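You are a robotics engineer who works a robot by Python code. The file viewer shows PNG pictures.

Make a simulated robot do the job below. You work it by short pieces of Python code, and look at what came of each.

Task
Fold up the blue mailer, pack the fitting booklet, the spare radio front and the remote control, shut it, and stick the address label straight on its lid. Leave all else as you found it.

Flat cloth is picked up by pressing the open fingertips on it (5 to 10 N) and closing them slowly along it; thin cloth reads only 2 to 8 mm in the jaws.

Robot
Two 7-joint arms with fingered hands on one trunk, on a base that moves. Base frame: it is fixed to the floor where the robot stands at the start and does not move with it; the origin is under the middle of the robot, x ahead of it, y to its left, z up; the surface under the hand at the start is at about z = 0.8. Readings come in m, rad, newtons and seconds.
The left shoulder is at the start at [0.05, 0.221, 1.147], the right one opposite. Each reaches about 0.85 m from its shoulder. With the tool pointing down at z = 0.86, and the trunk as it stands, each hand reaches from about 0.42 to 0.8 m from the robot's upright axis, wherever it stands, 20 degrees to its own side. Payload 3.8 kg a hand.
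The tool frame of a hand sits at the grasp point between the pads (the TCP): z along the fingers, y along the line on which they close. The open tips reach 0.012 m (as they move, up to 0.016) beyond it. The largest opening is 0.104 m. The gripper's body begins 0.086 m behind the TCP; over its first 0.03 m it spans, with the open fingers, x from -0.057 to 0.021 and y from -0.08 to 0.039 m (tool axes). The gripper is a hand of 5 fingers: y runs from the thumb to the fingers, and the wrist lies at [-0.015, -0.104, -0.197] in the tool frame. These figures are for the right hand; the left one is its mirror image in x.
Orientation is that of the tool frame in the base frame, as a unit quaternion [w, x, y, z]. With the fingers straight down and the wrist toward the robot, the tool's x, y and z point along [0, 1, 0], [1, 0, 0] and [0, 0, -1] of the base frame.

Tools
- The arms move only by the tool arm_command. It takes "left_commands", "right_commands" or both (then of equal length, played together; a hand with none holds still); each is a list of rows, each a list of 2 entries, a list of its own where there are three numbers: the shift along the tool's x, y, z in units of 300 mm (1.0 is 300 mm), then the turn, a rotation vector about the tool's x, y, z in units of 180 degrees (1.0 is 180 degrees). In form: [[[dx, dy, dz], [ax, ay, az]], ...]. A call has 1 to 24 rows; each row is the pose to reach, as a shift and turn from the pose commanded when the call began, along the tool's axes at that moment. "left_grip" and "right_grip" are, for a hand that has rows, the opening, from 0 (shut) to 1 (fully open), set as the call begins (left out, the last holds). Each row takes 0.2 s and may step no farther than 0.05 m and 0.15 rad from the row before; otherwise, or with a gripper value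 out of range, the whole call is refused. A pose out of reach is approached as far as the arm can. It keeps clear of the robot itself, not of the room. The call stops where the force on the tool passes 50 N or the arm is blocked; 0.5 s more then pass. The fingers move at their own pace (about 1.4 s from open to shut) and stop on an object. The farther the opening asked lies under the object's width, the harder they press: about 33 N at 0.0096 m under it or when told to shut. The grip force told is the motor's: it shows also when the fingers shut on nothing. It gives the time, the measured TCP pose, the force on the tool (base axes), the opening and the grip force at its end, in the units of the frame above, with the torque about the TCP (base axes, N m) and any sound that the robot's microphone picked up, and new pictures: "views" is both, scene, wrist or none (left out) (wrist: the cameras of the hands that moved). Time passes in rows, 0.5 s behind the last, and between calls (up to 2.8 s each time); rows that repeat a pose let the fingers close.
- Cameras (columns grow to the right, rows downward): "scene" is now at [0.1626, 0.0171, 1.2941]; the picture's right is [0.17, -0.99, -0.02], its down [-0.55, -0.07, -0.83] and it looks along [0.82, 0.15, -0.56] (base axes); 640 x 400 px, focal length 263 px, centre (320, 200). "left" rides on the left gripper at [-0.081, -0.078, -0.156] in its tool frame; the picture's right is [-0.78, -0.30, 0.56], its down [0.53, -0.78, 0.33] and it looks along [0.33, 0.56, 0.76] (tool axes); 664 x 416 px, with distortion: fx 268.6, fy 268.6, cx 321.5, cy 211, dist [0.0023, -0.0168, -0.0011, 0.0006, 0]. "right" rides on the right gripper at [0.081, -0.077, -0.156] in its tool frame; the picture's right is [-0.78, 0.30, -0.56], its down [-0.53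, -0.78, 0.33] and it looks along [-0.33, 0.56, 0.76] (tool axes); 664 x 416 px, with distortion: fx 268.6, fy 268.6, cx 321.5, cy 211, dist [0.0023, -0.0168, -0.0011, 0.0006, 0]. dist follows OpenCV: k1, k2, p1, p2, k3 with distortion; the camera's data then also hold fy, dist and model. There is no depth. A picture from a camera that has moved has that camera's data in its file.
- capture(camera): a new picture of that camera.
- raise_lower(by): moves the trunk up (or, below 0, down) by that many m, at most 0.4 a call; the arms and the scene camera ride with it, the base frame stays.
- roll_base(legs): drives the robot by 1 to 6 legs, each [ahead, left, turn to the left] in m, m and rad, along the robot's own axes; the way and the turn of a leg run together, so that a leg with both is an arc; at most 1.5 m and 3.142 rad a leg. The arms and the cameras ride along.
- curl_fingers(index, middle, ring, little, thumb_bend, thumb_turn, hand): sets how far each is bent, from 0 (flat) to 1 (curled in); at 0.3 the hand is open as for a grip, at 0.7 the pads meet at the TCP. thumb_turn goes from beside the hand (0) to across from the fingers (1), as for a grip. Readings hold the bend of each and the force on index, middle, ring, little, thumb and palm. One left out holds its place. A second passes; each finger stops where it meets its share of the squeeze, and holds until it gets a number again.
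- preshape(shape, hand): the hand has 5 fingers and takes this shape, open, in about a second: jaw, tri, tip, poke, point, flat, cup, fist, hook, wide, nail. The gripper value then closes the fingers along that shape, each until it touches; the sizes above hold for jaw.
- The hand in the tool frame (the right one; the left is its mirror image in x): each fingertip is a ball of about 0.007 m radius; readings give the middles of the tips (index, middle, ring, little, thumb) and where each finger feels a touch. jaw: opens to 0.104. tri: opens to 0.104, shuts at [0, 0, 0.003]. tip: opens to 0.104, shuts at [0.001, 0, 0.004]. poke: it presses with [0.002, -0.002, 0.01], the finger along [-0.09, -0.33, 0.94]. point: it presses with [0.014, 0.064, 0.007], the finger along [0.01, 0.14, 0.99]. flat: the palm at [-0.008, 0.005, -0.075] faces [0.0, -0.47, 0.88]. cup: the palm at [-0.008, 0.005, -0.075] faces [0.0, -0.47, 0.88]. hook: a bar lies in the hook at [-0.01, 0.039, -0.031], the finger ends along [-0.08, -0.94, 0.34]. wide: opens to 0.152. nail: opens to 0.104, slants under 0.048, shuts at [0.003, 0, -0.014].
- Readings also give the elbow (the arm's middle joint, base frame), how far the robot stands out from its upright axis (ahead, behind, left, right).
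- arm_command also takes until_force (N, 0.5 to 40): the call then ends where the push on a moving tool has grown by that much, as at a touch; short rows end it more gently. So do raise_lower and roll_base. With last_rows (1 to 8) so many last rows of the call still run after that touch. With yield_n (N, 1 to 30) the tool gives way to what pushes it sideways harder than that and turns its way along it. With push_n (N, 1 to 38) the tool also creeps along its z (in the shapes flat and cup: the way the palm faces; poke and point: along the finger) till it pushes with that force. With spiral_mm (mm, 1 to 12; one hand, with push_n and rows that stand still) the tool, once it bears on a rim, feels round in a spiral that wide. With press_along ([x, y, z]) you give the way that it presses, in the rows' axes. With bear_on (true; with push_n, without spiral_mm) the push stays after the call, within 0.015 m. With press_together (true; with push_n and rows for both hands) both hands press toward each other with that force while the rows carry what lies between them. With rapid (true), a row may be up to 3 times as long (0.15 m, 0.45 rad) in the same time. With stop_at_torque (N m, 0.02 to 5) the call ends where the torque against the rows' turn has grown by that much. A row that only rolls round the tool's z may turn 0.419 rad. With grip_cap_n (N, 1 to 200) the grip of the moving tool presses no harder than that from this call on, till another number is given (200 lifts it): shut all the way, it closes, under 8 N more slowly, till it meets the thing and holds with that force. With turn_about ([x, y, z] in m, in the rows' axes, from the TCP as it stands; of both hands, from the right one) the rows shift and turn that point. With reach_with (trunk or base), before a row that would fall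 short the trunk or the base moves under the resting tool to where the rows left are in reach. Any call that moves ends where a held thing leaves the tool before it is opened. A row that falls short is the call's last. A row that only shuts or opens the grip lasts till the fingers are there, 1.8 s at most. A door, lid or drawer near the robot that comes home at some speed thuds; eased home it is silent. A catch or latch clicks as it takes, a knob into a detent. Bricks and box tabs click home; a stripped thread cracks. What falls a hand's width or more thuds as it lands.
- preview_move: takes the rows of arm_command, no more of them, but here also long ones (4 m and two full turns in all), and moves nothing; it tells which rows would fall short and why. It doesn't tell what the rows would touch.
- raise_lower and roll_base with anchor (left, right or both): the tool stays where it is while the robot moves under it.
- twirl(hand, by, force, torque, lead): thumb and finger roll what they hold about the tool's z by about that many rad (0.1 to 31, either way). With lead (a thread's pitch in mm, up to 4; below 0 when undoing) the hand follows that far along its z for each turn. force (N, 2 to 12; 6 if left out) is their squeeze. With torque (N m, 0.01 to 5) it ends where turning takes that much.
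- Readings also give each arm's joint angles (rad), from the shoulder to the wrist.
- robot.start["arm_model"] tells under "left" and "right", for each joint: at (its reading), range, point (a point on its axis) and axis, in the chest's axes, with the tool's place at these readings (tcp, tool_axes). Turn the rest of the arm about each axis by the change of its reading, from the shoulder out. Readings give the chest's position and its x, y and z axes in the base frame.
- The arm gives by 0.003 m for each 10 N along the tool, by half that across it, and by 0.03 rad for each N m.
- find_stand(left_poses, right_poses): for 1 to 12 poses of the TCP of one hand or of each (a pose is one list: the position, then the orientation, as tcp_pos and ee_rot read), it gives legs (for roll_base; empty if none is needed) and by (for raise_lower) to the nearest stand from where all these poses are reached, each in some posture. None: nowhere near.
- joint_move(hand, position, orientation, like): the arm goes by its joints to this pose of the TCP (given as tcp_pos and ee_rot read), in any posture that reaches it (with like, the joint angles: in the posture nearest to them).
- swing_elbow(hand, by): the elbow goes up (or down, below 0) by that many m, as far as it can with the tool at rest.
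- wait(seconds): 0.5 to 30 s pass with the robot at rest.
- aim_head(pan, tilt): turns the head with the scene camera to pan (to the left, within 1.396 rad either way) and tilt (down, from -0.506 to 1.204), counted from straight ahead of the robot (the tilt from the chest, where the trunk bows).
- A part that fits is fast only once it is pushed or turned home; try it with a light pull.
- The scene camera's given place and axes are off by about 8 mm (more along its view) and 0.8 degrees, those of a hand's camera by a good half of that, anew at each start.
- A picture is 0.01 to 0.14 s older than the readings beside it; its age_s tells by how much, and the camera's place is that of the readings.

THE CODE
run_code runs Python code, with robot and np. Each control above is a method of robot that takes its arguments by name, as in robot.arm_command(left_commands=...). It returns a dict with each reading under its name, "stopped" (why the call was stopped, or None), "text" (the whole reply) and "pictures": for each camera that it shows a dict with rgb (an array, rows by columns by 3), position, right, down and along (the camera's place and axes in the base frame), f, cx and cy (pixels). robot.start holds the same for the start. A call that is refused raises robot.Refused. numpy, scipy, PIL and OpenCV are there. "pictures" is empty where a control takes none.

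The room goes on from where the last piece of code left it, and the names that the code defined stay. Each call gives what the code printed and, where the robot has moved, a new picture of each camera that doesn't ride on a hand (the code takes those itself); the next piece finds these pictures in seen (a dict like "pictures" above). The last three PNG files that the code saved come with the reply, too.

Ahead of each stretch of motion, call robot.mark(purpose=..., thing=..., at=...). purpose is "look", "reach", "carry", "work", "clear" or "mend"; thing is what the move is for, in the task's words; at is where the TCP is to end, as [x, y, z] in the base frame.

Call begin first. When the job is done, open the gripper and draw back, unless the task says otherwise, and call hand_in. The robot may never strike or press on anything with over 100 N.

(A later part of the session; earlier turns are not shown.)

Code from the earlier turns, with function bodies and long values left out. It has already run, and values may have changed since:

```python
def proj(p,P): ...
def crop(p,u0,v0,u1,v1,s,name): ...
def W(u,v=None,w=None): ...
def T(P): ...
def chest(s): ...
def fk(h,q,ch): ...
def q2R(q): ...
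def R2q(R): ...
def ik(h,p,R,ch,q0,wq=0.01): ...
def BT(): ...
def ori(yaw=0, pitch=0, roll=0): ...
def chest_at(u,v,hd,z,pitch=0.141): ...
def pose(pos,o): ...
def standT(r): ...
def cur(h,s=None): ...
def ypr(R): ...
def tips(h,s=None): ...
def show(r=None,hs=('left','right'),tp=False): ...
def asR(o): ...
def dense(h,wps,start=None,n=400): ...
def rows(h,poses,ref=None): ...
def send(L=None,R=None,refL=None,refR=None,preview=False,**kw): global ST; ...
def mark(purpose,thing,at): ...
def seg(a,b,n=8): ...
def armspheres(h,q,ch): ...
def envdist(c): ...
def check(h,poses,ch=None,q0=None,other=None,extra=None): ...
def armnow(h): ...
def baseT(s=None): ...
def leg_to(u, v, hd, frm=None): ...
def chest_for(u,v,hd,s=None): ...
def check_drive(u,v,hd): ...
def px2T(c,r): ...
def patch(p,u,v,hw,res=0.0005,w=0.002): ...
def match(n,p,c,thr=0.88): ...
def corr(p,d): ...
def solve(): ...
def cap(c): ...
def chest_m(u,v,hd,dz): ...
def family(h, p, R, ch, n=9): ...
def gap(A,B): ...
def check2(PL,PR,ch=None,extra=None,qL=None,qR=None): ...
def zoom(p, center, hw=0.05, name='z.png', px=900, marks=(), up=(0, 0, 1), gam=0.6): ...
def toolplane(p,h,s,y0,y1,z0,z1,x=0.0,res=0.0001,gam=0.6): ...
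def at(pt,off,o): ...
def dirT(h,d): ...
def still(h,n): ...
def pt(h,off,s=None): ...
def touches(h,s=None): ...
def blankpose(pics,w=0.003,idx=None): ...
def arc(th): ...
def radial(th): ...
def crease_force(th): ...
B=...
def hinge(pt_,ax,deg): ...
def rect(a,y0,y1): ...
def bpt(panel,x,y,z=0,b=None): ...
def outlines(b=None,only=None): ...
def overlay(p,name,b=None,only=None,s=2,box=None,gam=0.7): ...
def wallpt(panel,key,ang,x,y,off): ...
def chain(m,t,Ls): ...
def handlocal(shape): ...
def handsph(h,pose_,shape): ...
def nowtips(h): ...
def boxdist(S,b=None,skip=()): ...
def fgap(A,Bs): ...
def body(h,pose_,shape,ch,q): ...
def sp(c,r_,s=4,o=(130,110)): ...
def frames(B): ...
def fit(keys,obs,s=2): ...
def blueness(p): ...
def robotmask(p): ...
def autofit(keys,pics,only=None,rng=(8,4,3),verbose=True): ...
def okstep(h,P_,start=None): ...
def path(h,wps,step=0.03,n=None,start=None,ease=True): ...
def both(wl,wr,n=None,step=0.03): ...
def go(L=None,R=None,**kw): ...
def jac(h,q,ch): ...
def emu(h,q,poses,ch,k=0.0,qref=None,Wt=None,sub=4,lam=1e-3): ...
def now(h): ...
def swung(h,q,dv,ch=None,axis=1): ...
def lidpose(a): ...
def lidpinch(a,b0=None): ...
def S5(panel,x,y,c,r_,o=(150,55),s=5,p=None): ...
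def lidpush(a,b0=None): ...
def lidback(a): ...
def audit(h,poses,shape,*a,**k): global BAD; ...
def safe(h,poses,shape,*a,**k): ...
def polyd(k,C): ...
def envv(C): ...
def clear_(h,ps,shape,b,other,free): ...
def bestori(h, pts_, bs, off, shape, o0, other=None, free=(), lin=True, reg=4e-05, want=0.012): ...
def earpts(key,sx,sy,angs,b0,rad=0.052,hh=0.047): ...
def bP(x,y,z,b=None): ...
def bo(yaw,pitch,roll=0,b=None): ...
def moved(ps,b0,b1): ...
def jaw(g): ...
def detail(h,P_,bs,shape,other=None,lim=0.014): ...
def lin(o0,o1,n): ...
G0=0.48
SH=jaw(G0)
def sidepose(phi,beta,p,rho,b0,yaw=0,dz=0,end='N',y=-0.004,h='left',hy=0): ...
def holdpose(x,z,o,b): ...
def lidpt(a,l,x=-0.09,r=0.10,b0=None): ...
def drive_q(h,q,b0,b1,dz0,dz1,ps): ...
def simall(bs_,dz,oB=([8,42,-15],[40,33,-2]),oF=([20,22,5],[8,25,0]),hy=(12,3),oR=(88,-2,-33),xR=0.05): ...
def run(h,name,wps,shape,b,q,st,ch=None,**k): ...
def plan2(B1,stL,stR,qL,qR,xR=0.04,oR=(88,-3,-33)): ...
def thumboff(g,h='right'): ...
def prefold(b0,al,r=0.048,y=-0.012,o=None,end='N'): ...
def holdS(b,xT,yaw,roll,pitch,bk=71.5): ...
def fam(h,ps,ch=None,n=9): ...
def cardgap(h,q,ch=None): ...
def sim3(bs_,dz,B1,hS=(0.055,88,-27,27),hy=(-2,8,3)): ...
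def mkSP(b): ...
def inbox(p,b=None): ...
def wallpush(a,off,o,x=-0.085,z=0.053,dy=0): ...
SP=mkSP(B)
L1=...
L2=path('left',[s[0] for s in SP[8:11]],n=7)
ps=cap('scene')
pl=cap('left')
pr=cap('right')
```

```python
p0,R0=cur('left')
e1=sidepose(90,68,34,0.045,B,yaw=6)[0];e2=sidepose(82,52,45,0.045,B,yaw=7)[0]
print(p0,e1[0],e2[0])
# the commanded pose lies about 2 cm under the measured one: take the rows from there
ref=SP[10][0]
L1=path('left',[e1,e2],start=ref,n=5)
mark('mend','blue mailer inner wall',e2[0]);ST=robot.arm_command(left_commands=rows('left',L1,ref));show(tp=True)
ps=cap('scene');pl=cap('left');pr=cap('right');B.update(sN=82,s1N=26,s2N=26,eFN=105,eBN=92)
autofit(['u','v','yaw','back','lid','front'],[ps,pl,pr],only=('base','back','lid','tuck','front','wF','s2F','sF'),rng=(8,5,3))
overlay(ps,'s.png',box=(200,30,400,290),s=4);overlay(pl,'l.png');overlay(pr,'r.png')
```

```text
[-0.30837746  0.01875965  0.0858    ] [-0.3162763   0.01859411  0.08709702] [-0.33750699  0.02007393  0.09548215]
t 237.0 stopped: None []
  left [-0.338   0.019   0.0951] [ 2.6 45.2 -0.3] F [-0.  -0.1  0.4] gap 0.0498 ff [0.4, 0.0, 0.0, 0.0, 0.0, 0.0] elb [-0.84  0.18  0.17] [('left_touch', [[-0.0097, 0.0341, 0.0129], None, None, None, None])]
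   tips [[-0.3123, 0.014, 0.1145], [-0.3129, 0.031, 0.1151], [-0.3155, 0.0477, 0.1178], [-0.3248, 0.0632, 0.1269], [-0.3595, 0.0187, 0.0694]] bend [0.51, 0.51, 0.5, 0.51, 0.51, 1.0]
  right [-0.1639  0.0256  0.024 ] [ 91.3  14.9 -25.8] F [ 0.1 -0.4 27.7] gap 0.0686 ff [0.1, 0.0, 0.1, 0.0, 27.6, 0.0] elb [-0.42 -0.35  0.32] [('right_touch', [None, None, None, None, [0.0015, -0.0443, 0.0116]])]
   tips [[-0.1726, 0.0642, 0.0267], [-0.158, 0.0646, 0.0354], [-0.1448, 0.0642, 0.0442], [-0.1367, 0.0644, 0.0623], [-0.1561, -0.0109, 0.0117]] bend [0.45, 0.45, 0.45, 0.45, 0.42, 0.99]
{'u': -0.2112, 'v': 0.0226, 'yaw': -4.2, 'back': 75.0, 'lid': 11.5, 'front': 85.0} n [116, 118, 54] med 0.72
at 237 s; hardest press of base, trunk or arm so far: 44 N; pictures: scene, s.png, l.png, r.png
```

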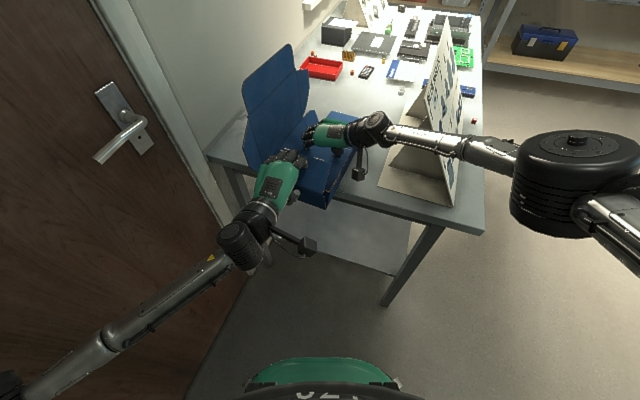

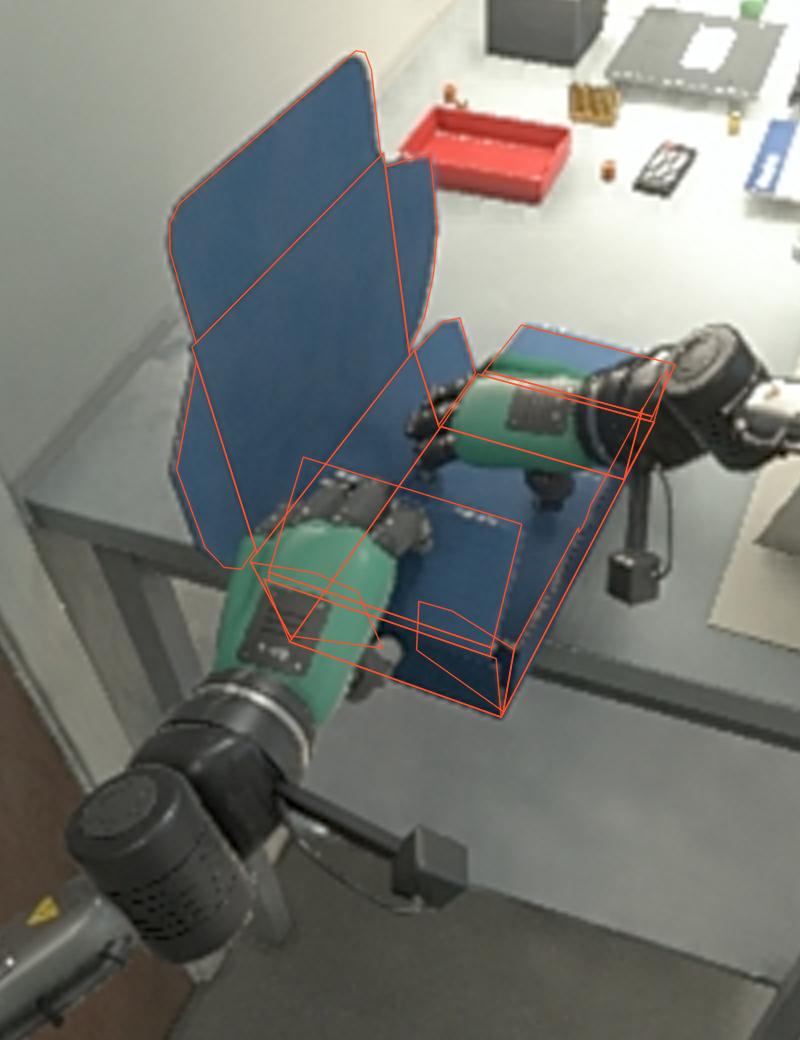

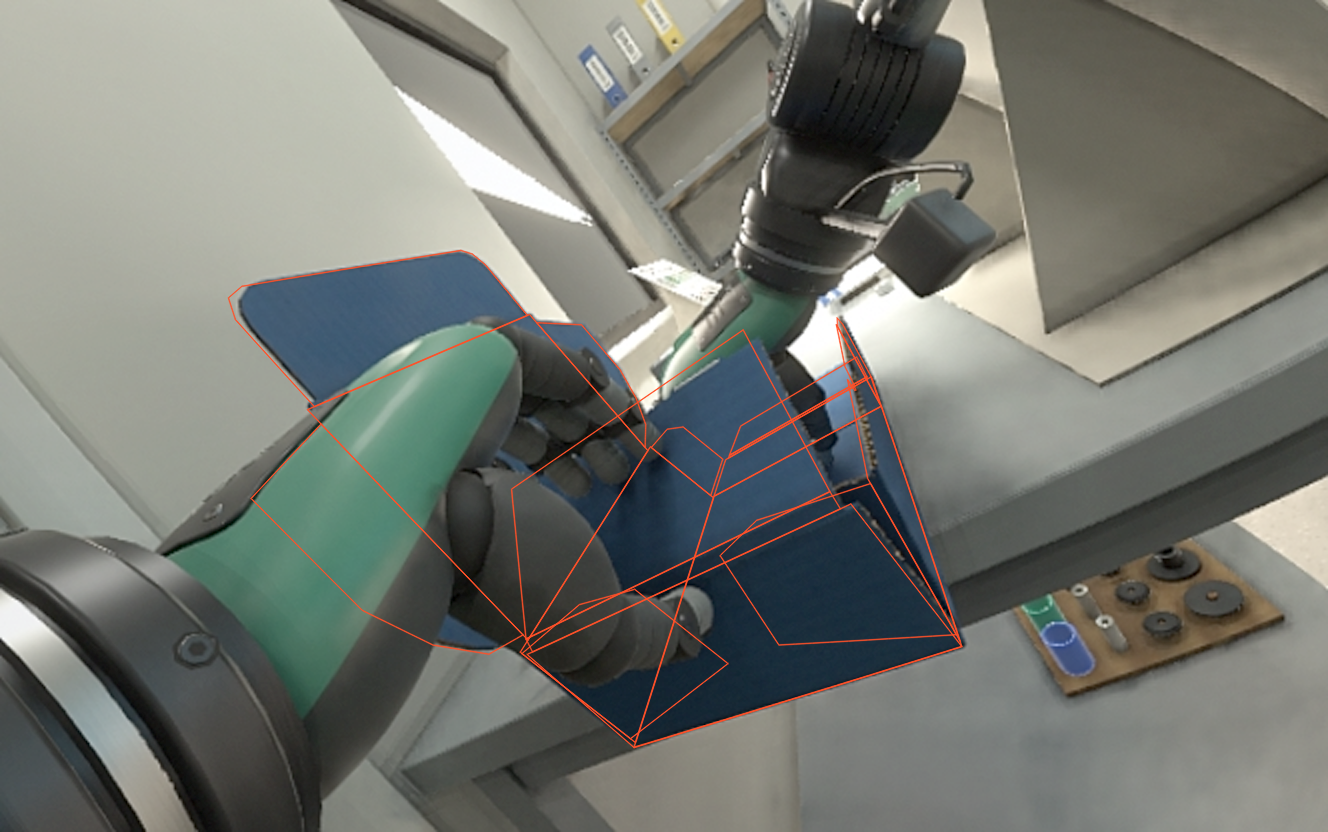

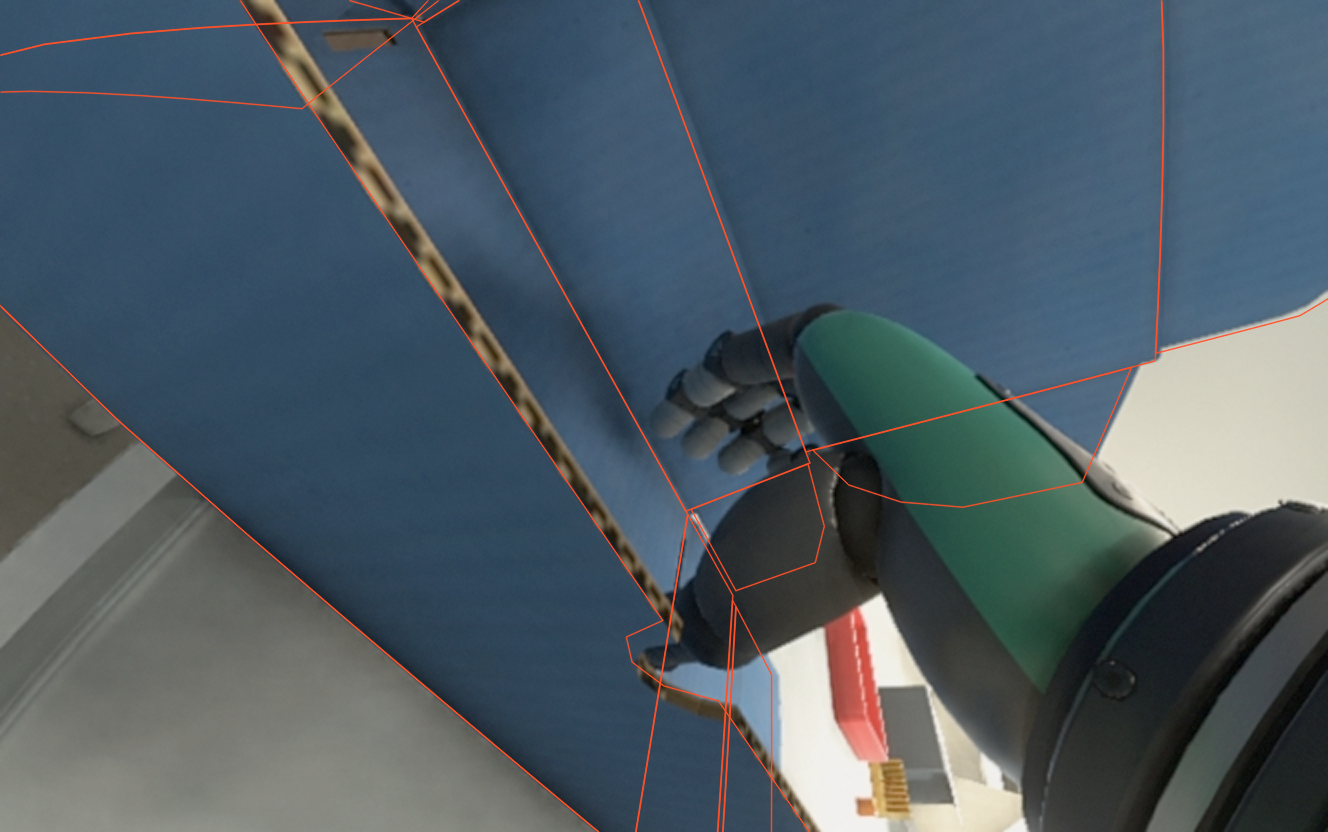

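```python
B.update(sN=82,s1N=30,s2N=30,eFN=96,eBN=84)
gH=0.62
for xR,oR in ((0.035,(92,-2,-34)),(0.04,(92,-6,-34))):
    Rp=holdpose(xR,0.046,oR,B);p,R_=cur('right')
    up=at(bP(0.045,-0.035,0.085),jaw(gH)[4],bo(94,6,-32));ov=at(bP(xR,-0.105,0.086),jaw(gH)[4],Rp[1])
    R1=path('right',[(p+[0,0,0.02],R_),up,ov,Rp],n=9)
    S,q=audit('right',R1,jaw(gH),other=now('left'))
    So=[s for s in S if s[2] in ('upper','elbow','fore','wrist')]+handsph('right',Rp,'sh0')
    print('   L',min(fgap(handsph('left',p_,SH),So) for p_,b in SP[7:]),'inner',min(boxdist(So,b).get('s2N',(1,)) for p_,b in SP[7:]),cardgap('right',q))
```

```text
right err 0.114 {'front': (0.001, 'thenar', 0), 'card': (0.03, 'fore', 1), 'other': (0.049, 'cam', 'f0', 3)} min|j6| 0.00 limit j3 0.00 q [ 1.95  0.16 -2.57  1.42 -0.03 -0.2   1.61]
   L (0.023, 'f0', 'mcp') inner (0.015, 'mcp') (0.058, 'wrist')
right err 0.163 {'front': (0.001, 'thenar', 0), 'card': (0.03, 'fore', 1), 'other': (0.049, 'cam', 'f0', 3)} min|j6| 0.01 limit j3 0.00 q [ 2.01  0.05 -2.57  1.42  0.11 -0.18  1.62]
   L (0.024, 'f0', 'mcp') inner (0.02, 'palm') (0.088, 'wrist')
at 237 s; hardest press of base, trunk or arm so far: 44 N; pictures: none, as the robot has not moved
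```

```python
xR,oR=0.038,(92,-3,-34)
Rp=holdpose(xR,0.046,oR,B);p,R_=cur('right')
up=at(bP(0.047,-0.035,0.083),jaw(gH)[4],bo(94,6,-31));ov=at(bP(xR,-0.105,0.084),jaw(gH)[4],Rp[1])
R1=path('right',[(p+[0,0,0.02],R_),up,ov,Rp],n=8)
for dv in (-0.06,-0.1):
    q0,e=swung('right',ST['right_joint angles'],dv,axis=2);print(dv,q0.round(2),e.round(2),cardgap('right',q0))
    S,q=audit('right',R1,jaw(gH),q0=q0,other=now('left'));print(T(fk('right',q,chest(ST))[2][3]).round(2))
```

```text
-0.06 [ 1.04  0.21 -1.06  0.79 -1.53  0.57  1.72] [-0.45 -0.35  0.26] (0.044, 'fore')
right err 0.000 {'front': (0.001, 'thenar', 0), 'card': (0.02, 'wrist', 6)} min|j6| 0.56 limit j7 0.20 q [ 1.12  0.53 -1.34  1.39 -2.39  0.69  2.8 ]
[-0.43 -0.44  0.28]
-0.1 [ 0.82 -0.12 -0.13  0.79 -2.33  0.9   1.53] [-0.5  -0.29  0.22] (0.059, 'wrist')
right err 0.000 {'front': (0.001, 'thenar', 0), 'card': (0.022, 'wrist', 5)} min|j6| 0.92 limit j5 0.00 q [ 0.55 -0.01 -0.28  1.39 -2.84  1.05  2.03]
[-0.55 -0.34  0.16]
at 237 s; hardest press of base, trunk or arm so far: 44 N; pictures: none, as the robot has not moved
```

```python
mark('mend','blue mailer front wall (hold)',Rp[0])
ST=robot.swing_elbow(hand='right',by=-0.072);show(hs=('right',));print(ST['right_joint angles'])
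p,R_=cur('right');R1=path('right',[(p+[0,0,0.022],R_),up,ov,Rp],n=8)
S,q=safe('right',R1,jaw(gH),other=now('left'))
ref=(p+[0,0,-0.008],R_)   # the commanded pose is about 8 mm under the measured one (27 N)
ST=robot.arm_command(right_commands=rows('right',R1,ref));show();print(Rp[0],ypr(Rp[1]),ST['right_joint angles'])
ps=cap('scene');pl=cap('left');pr=cap('right')
autofit(['u','v','yaw','back','lid','front'],[ps,pl,pr],only=('base','back','lid','tuck','front','wF','s2F','sF','eFF'),rng=(8,5,3))
overlay(ps,'s.png',box=(200,30,400,290),s=4);overlay(pl,'l.png');overlay(pr,'r.png')
```

```text
t 238.8 stopped: None []
  right [-0.1646  0.0271  0.0247] [ 91.6  15.1 -25.9] F [ 0.7 -0.9 24.8] gap 0.0669 ff [0.0, 0.0, 0.0, 0.0, 25.3, 0.0] elb [-0.46 -0.34  0.24] [('right_touch', [None, None, None, None, [0.0032, -0.0459, 0.0103]])]
[0.967, 0.155, -0.857, 0.784, -1.707, 0.641, 1.693]
right err 0.000 {'front': (0.003, 'thenar', 0), 'card': (0.019, 'wrist', 6)} min|j6| 0.66 limit j7 0.36 q [ 0.93  0.47 -1.07  1.39 -2.47  0.79  2.63]
t 240.9 stopped: None []
  left [-0.3354  0.0196  0.0936] [ 2.5 44.8 -0.3] F [-0.2  0.3  0.3] gap 0.0497 ff [0.3, 0.0, 0.0, 0.0, 0.0, 0.1] elb [-0.84  0.18  0.17] []
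  right [-0.1809 -0.0605  0.0422] [ 86.9  -1.7 -32.6] F [-0.2  1.1  0.7] gap 0.065 ff [0.0, 0.0, 0.0, 0.0, 1.3, 0.1] elb [-0.46 -0.43  0.23] [('right_touch', [None, None, None, None, [0.003, -0.0482, 0.0035]])]
[-0.18076265 -0.05871876  0.04980888] [ 87.8  -3.  -34. ] [0.869, 0.461, -0.984, 1.398, -2.475, 0.799, 2.585]
{'u': -0.2014, 'v': 0.0191, 'yaw': -4.8, 'back': 48.7, 'lid': 45.7, 'front': 95.0} n [51, 18, 14] med 1.04
at 241 s; hardest press of base, trunk or arm so far: 44 N; pictures: scene, s.png, l.png, r.png
```

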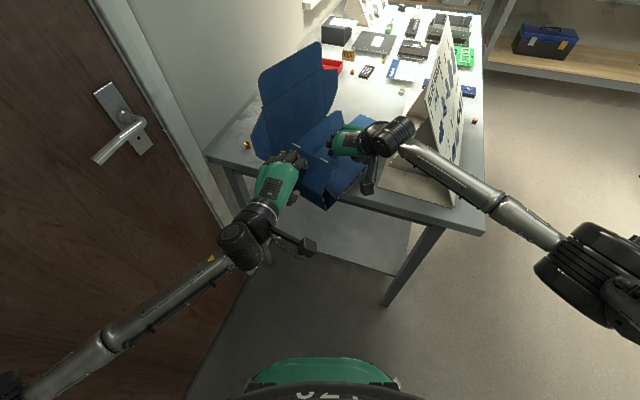

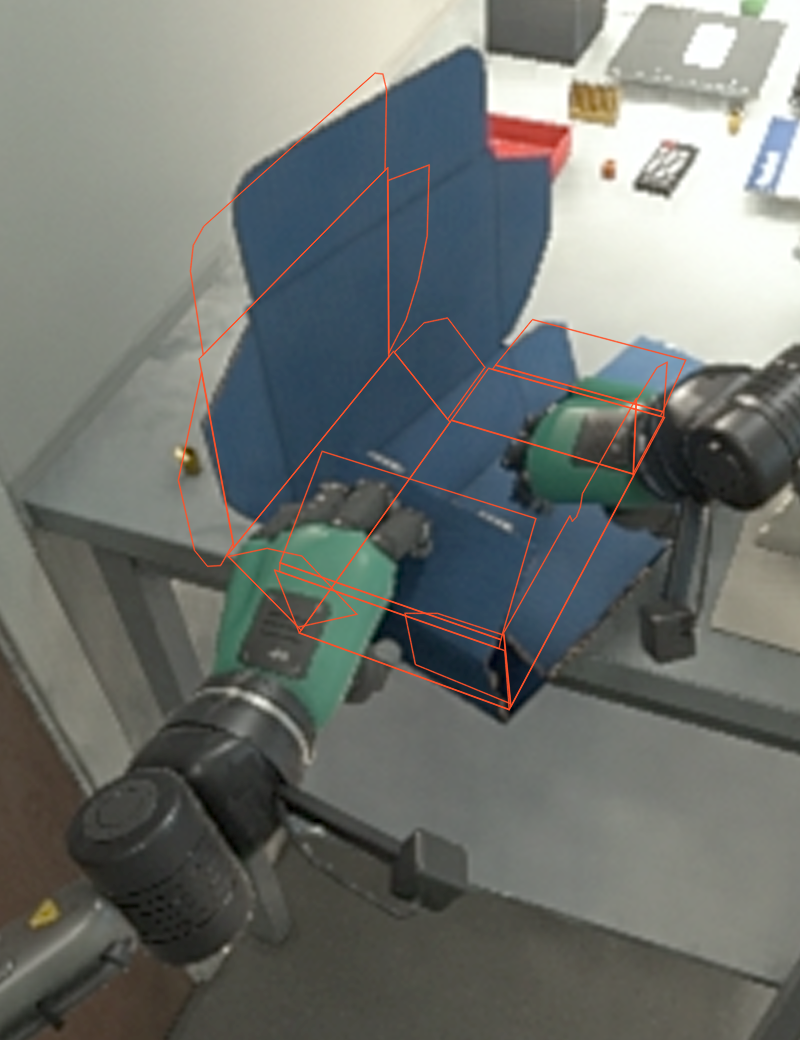

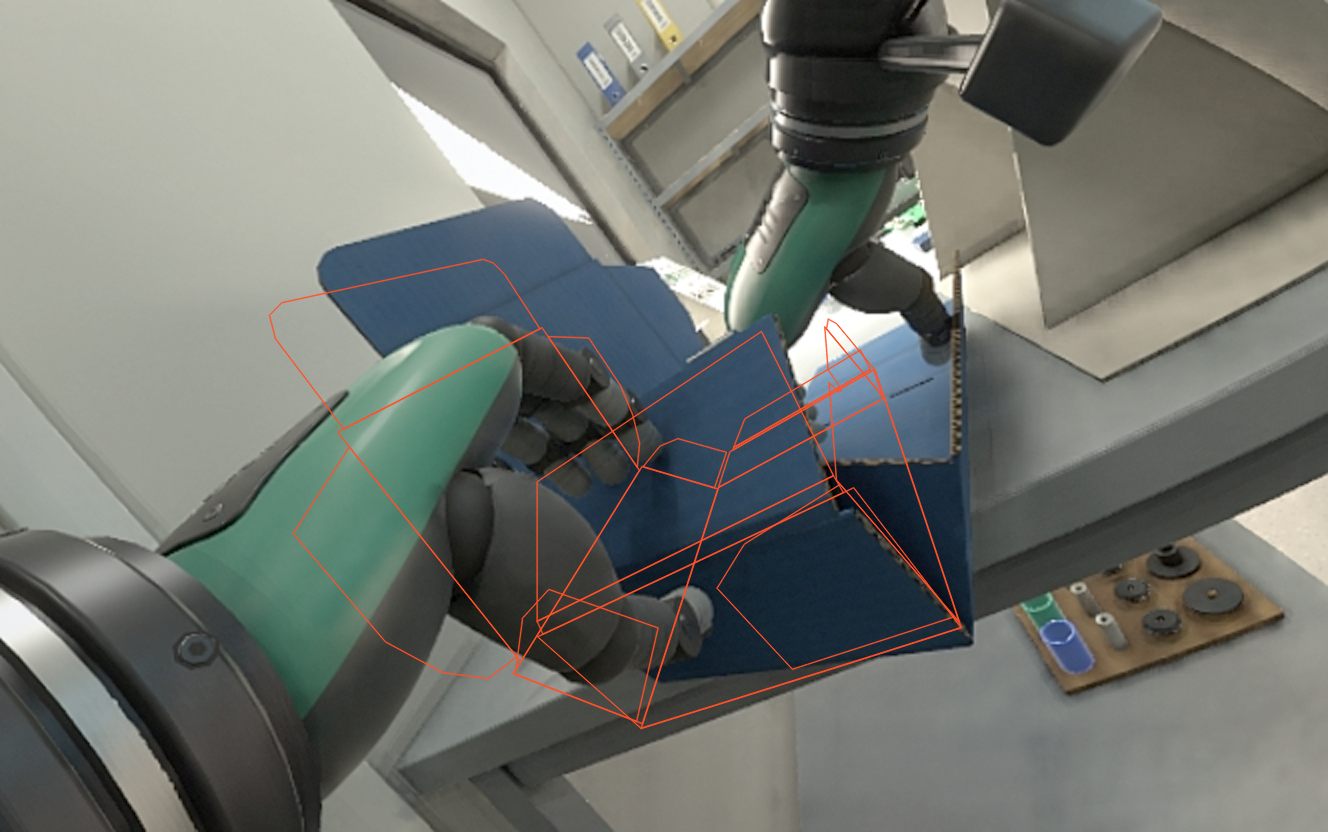

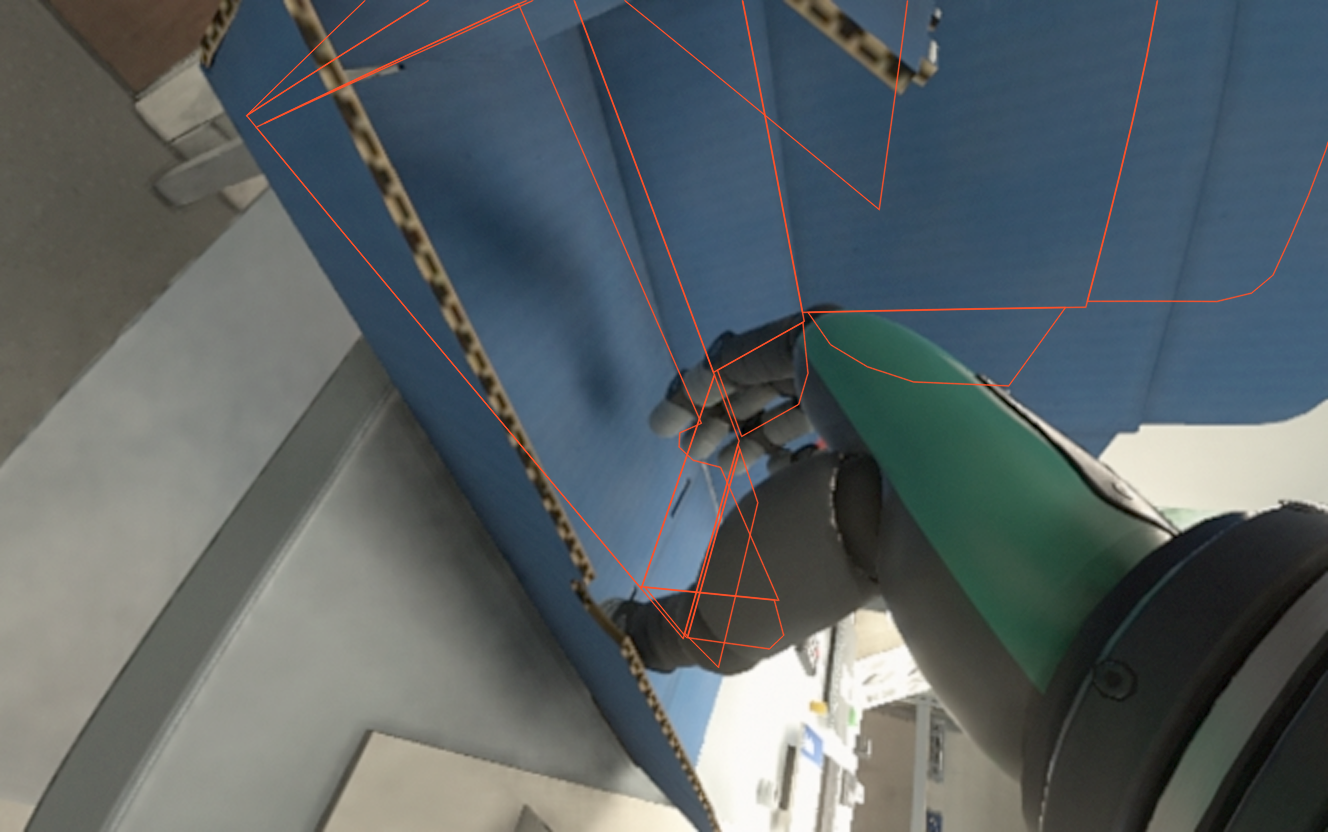

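```python
B.update(u=-0.205,v=-0.005,yaw=-17,back=75,lid=12,front=58,tx=3,w=0.003,sN=80,s1N=27,s2N=27)
def S4(x,y): return (800+x,120+y,4)
fit(['u','v','yaw','tx','ty','w','back','lid','front','sN','s1N'],[(ps,'tuck',0.098,0.349,*S4(478,50)),(ps,'tuck',-0.098,0.349,*S4(236,190)),(ps,'wF',0.168,0.261,*S4(550,160)),(ps,'base',-0.117,-0.075,*S4(505,718)),(ps,'front',-0.1145,-0.1445,*S4(548,677)),(ps,'s2F',0.264,0.068,*S4(640,338)),(ps,'lid',-0.1068,0.2885,*S4(247,305)),
 (pl,'front',-0.1145,-0.1445,958,460),(pl,'base',-0.117,-0.075,970,642),(pl,'s2N',-0.264,-0.068,773,315),(pl,'sN',-0.188,-0.075,850,510),(pr,'base',-0.117,-0.075,203,70),(pr,'s2N',-0.264,-0.068,903,92),(pr,'lid',0.1068,0.2885,1140,428)])
autofit(['u','v','yaw','tx','ty','w','back','lid','front'],[ps,pl,pr],rng=(4,3))
overlay(ps,'s.png',box=(200,30,400,290),s=4);overlay(pl,'l.png');overlay(pr,'r.png')
print('R tips',[inbox(t).round(3).tolist() for t in tips('right')]);print('L tips',[inbox(t).round(3).tolist() for t in tips('left')]);print('far corners',bpt('s2F',0.264,-0.068),bpt('eFF',0.185,-0.127))
```

```text
{'u': -0.2003, 'v': -0.0107, 'yaw': -17.3298, 'tx': -0.0563, 'ty': -0.2567, 'w': 0.0028, 'back': 71.3946, 'lid': 16.4247, 'front': 67.0479, 'sN': 75.2531, 's1N': 35.1882} [ 1.  -2.  -0.  -0.3 -0.6 -2.9  0.3  0.6  0.5 -0.1 -1.1 -1.3 -0.   1.2
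 -0.1 -0.5  0.9 -0.5 -0.4  1.1  0.7  4.5 -0.2 -0.9  1.7  1.3 -0.9  0.5]
{'u': -0.2008, 'v': -0.0117, 'yaw': -17.7, 'tx': -0.2, 'ty': 0.0, 'w': 0.0018, 'back': 71.6, 'lid': 16.1, 'front': 66.8} n [147, 136, 110] med 0.45
R tips [[0.022, -0.003, 0.031], [0.035, 0.0, 0.041], [0.047, 0.003, 0.052], [0.052, 0.008, 0.07], [0.046, -0.078, 0.038]]
L tips [[-0.112, -0.008, 0.11], [-0.117, 0.008, 0.11], [-0.125, 0.023, 0.113], [-0.138, 0.035, 0.122], [-0.158, -0.018, 0.065]]
far corners [ 0.03008661 -0.1566106   0.00374977] [-0.05350508 -0.15863582  0.0515937 ]
at 241 s; hardest press of base, trunk or arm so far: 44 N; pictures: s.png, l.png, r.png
```

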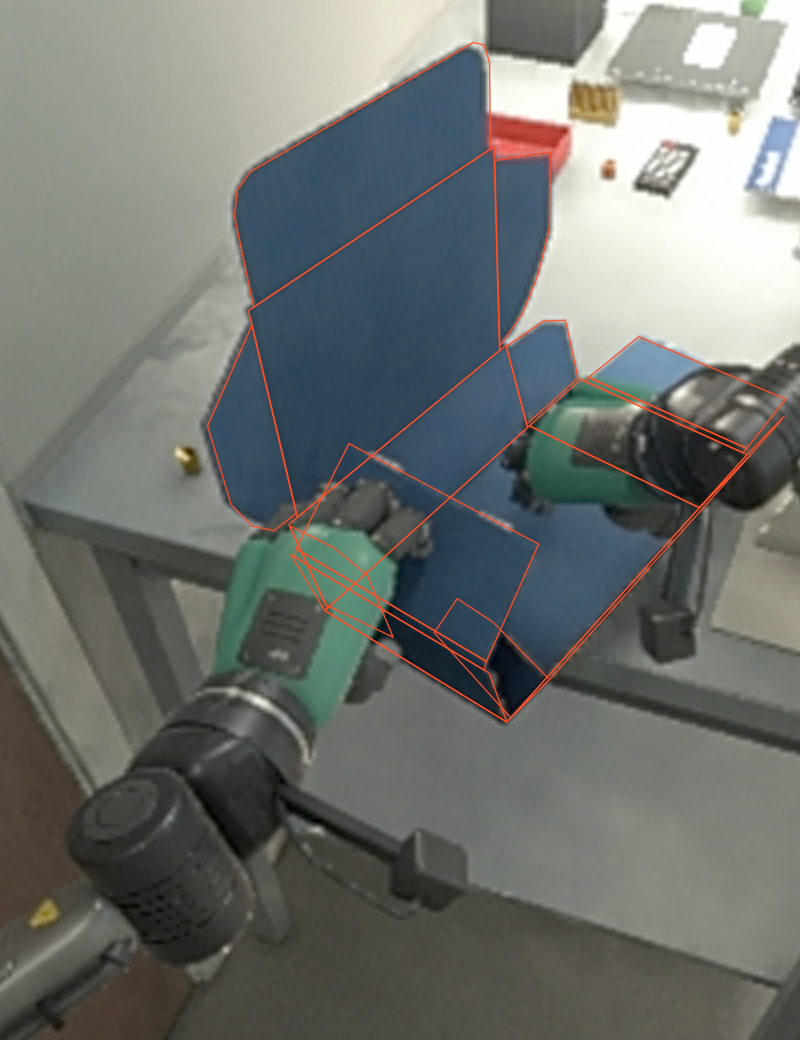

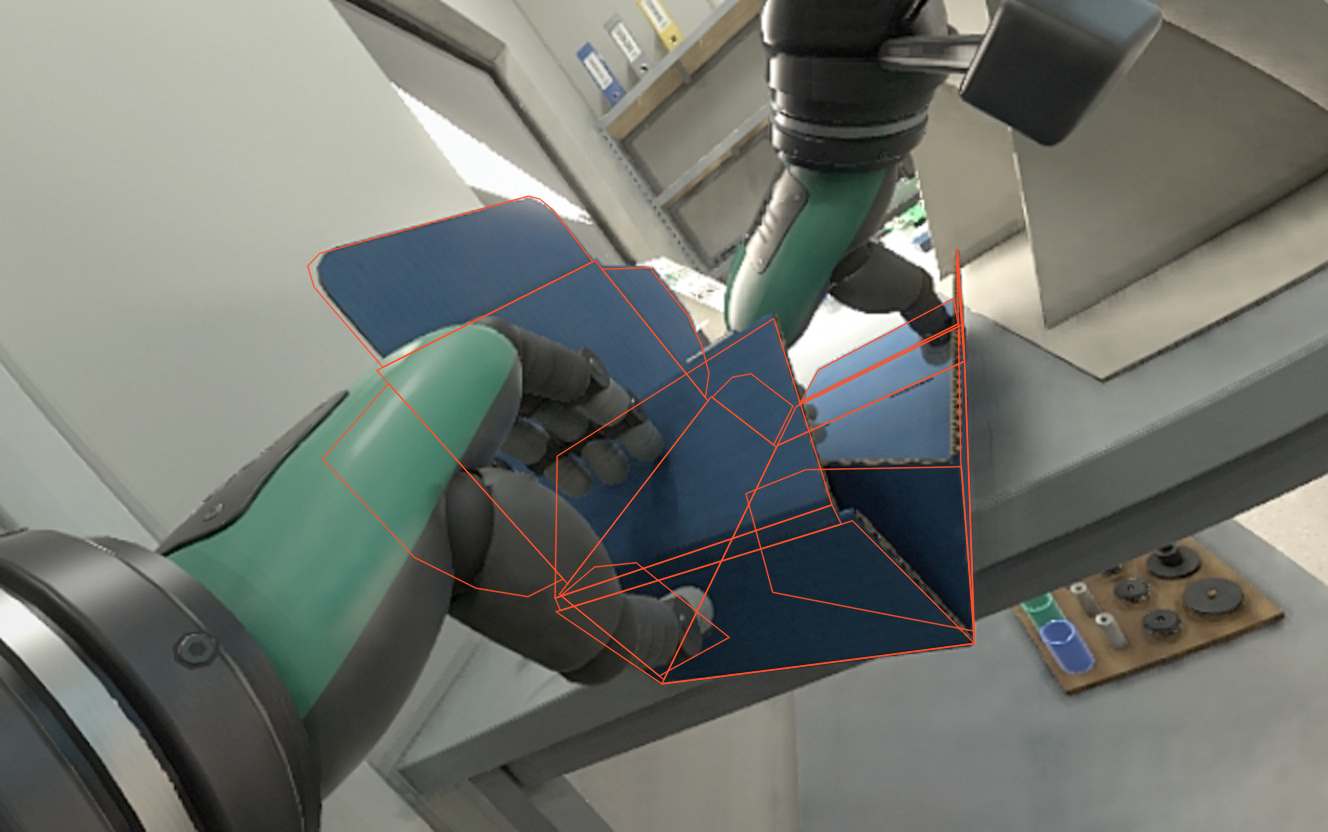

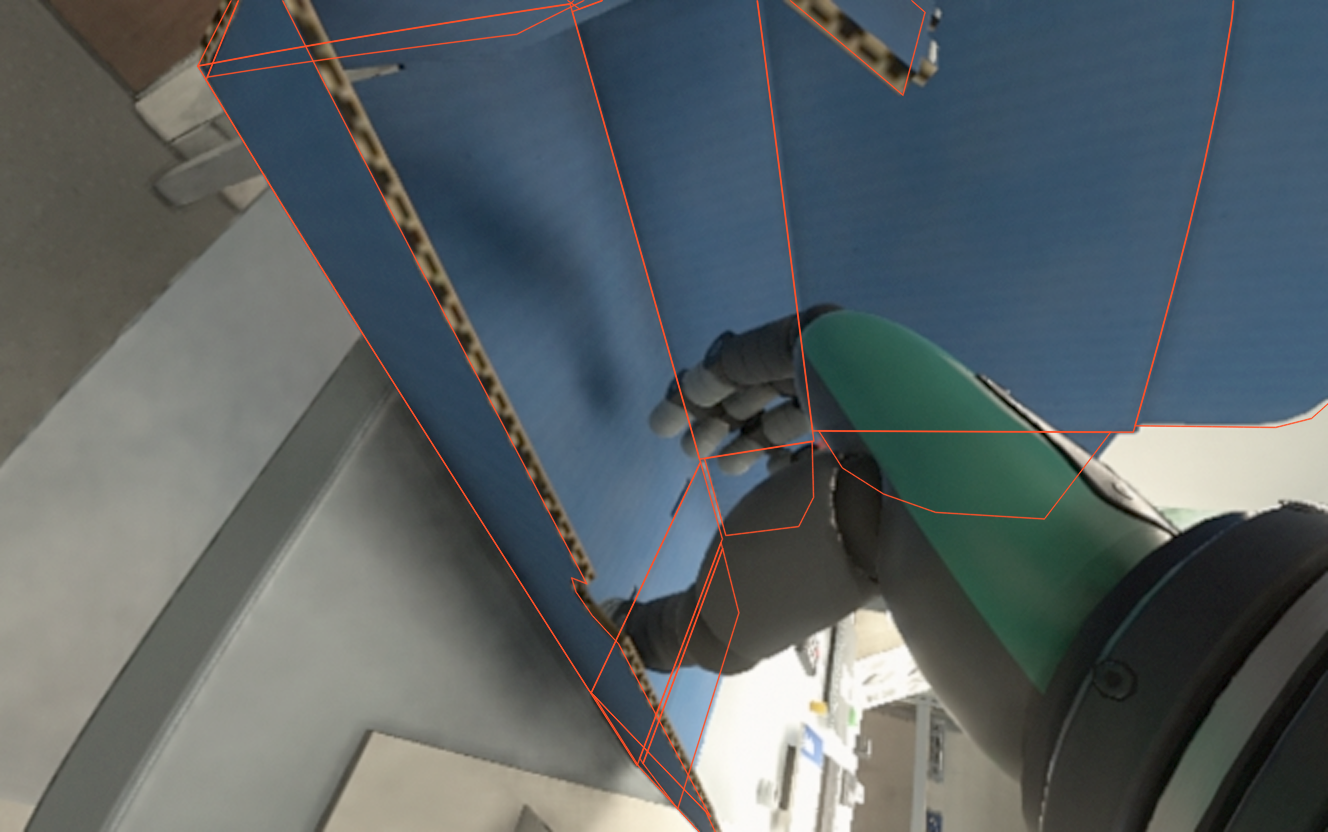

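```python
B.update(tx=0,ty=0,w=0);Bf=dict(B,front=80)
oR=(97,-2,-32);xR=0.04
Rp=holdpose(xR,0.046,oR,Bf);p,R_=cur('right');tho=jaw(gH)[4]
w1=at(bP(0.046,-0.068,0.06),tho,R_);w2=at(bP(0.044,-0.072,0.094),tho,bo(100,-2,-32));w3=at(bP(xR,-0.118,0.094),tho,Rp[1])
R1=path('right',[w1,w2],n=3)+path('right',[w3],n=2,start=w2)+path('right',[Rp],n=3,start=w3)
S,q=safe('right',R1,jaw(gH),bs=Bf,other=now('left'))
mark('mend','blue mailer front wall (hold)',Rp[0]);go(R=R1);show()
ps=cap('scene');pl=cap('left');pr=cap('right');B['front']=79
autofit(['u','v','yaw','back','lid','front'],[ps,pl,pr],rng=(8,5,3))
overlay(pl,'l.png');overlay(pr,'r.png');print('R tips',[inbox(t).round(3).tolist() for t in tips('right')])
```

```text
right err 0.000 {'front': (-0.005, 'thumb', 0), 'card': (0.013, 'wrist', 3)} min|j6| 0.83 limit j7 0.21 q [ 0.8   0.56 -0.94  1.55 -2.59  0.88  2.78]
t 243.0 stopped: None []
  left [-0.3353  0.0194  0.0934] [ 2.6 44.9 -0.2] F [0.1 0.8 0.1] gap 0.0497 ff [0.4, 0.0, 0.1, 0.0, 0.0, 0.0] elb [-0.84  0.18  0.16] [('left_touch', [[-0.0097, 0.034, 0.0119], None, None, None, None])]
  right [-0.1888 -0.1025  0.0496] [ 79.4  -2.  -32.3] F [-0.7 -0.4 -0.1] gap 0.0653 ff [0.0, 0.1, 0.0, 0.0, 0.0, 0.0] elb [-0.47 -0.46  0.23] []
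{'u': -0.1992, 'v': -0.0117, 'yaw': -17.7, 'back': 73.6, 'lid': 13.5, 'front': 77.5} n [172, 181, 84] med 0.74
R tips [[0.031, -0.045, 0.04], [0.044, -0.043, 0.05], [0.056, -0.041, 0.061], [0.062, -0.037, 0.079], [0.043, -0.124, 0.046]]
at 243 s; hardest press of base, trunk or arm so far: 44 N; pictures: scene, l.png, r.png
```

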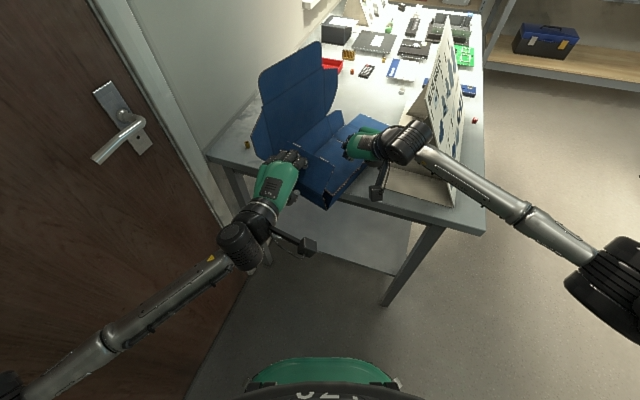

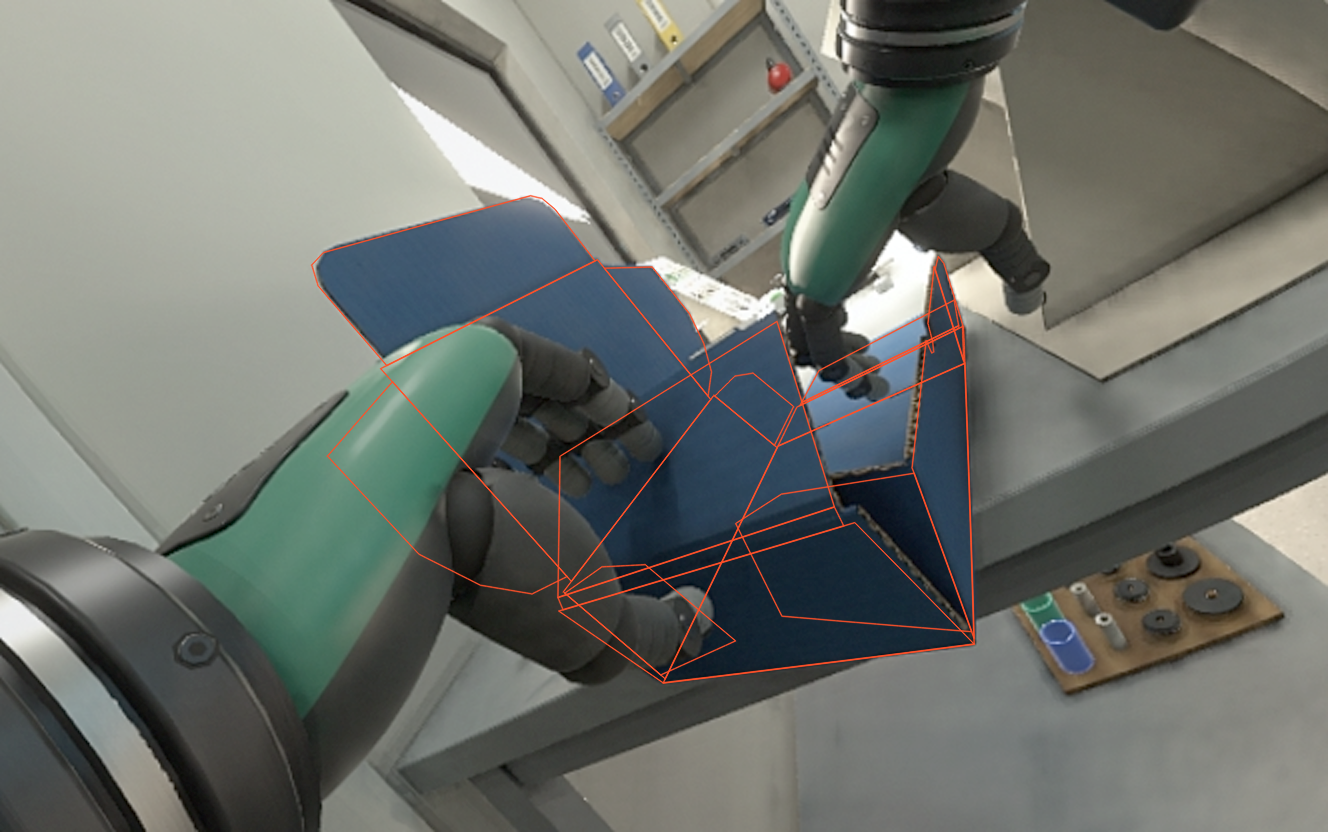

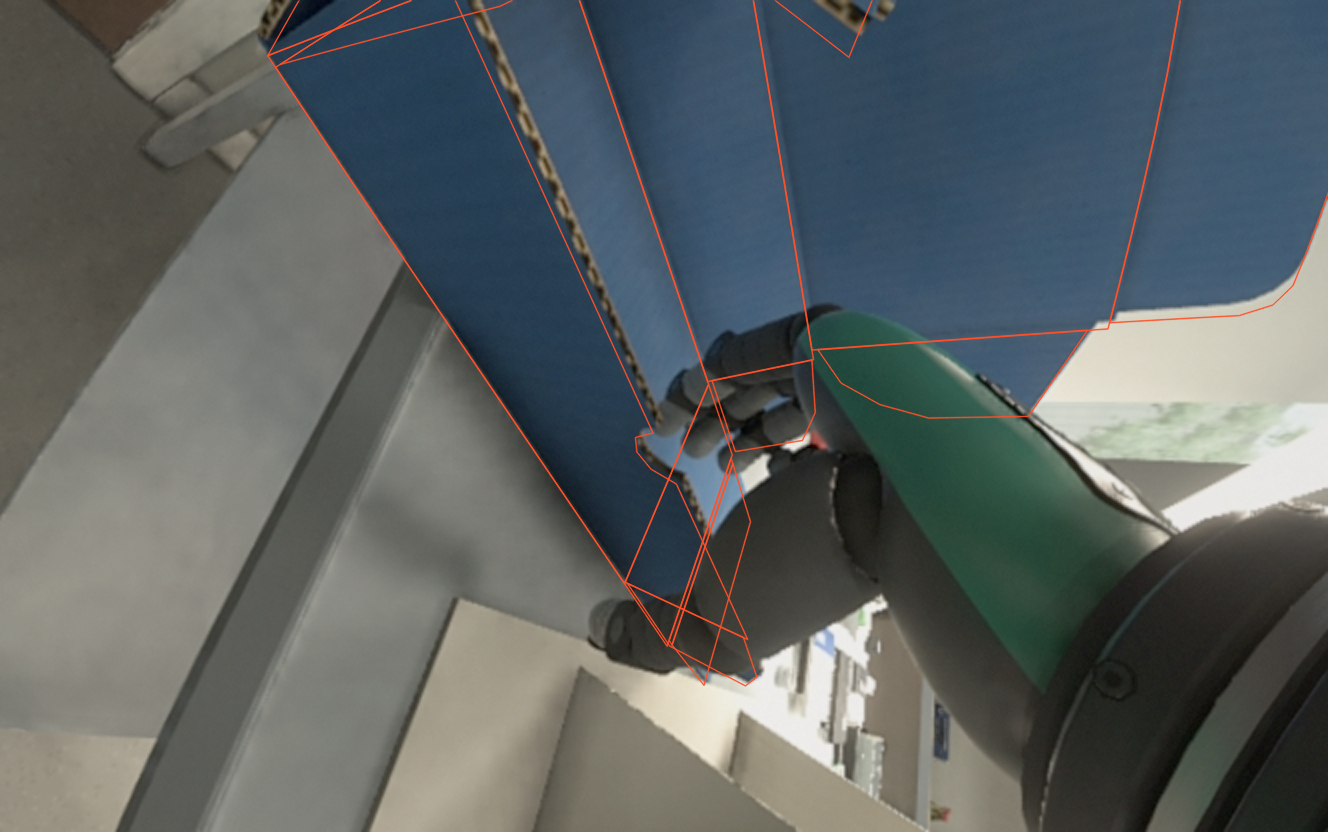

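```python
print(B)
show()
ps=cap('scene'); pl=cap('left'); pr=cap('right')
overlay(ps,'s.png'); overlay(pl,'l.png'); overlay(pr,'r.png')
```

```text
{'u': -0.19920233899937875, 'v': -0.011696453287339873, 'yaw': -17.6945872974456, 'front': 77.52862859797564, 'back': 73.5507581993036, 'lid': 13.50701502163935, 'tuck': 1.5644611063536231, 'eFN': 96, 'eFF': 0, 'eBN': 84, 'eBF': 0, 'sN': 75.25307641218542, 's1N': 35.18822318198823, 's2N': 27, 'sF': 0, 's1F': 0, 's2F': 0, 'wN': 19.302123450008597, 'wF': 0, 'w': 0, 'tx': 0, 'ty': 0}
t 243.0 stopped: None []
  left [-0.3353  0.0194  0.0934] [ 2.6 44.9 -0.2] F [0.1 0.8 0.1] gap 0.0497 ff [0.4, 0.0, 0.1, 0.0, 0.0, 0.0] elb [-0.84  0.18  0.16] [('left_touch', [[-0.0097, 0.034, 0.0119], None, None, None, None])]
  right [-0.1888 -0.1025  0.0496] [ 79.4  -2.  -32.3] F [-0.7 -0.4 -0.1] gap 0.0653 ff [0.0, 0.1, 0.0, 0.0, 0.0, 0.0] elb [-0.47 -0.46  0.23] []
at 243 s; hardest press of base, trunk or arm so far: 44 N; pictures: s.png, l.png, r.png
```

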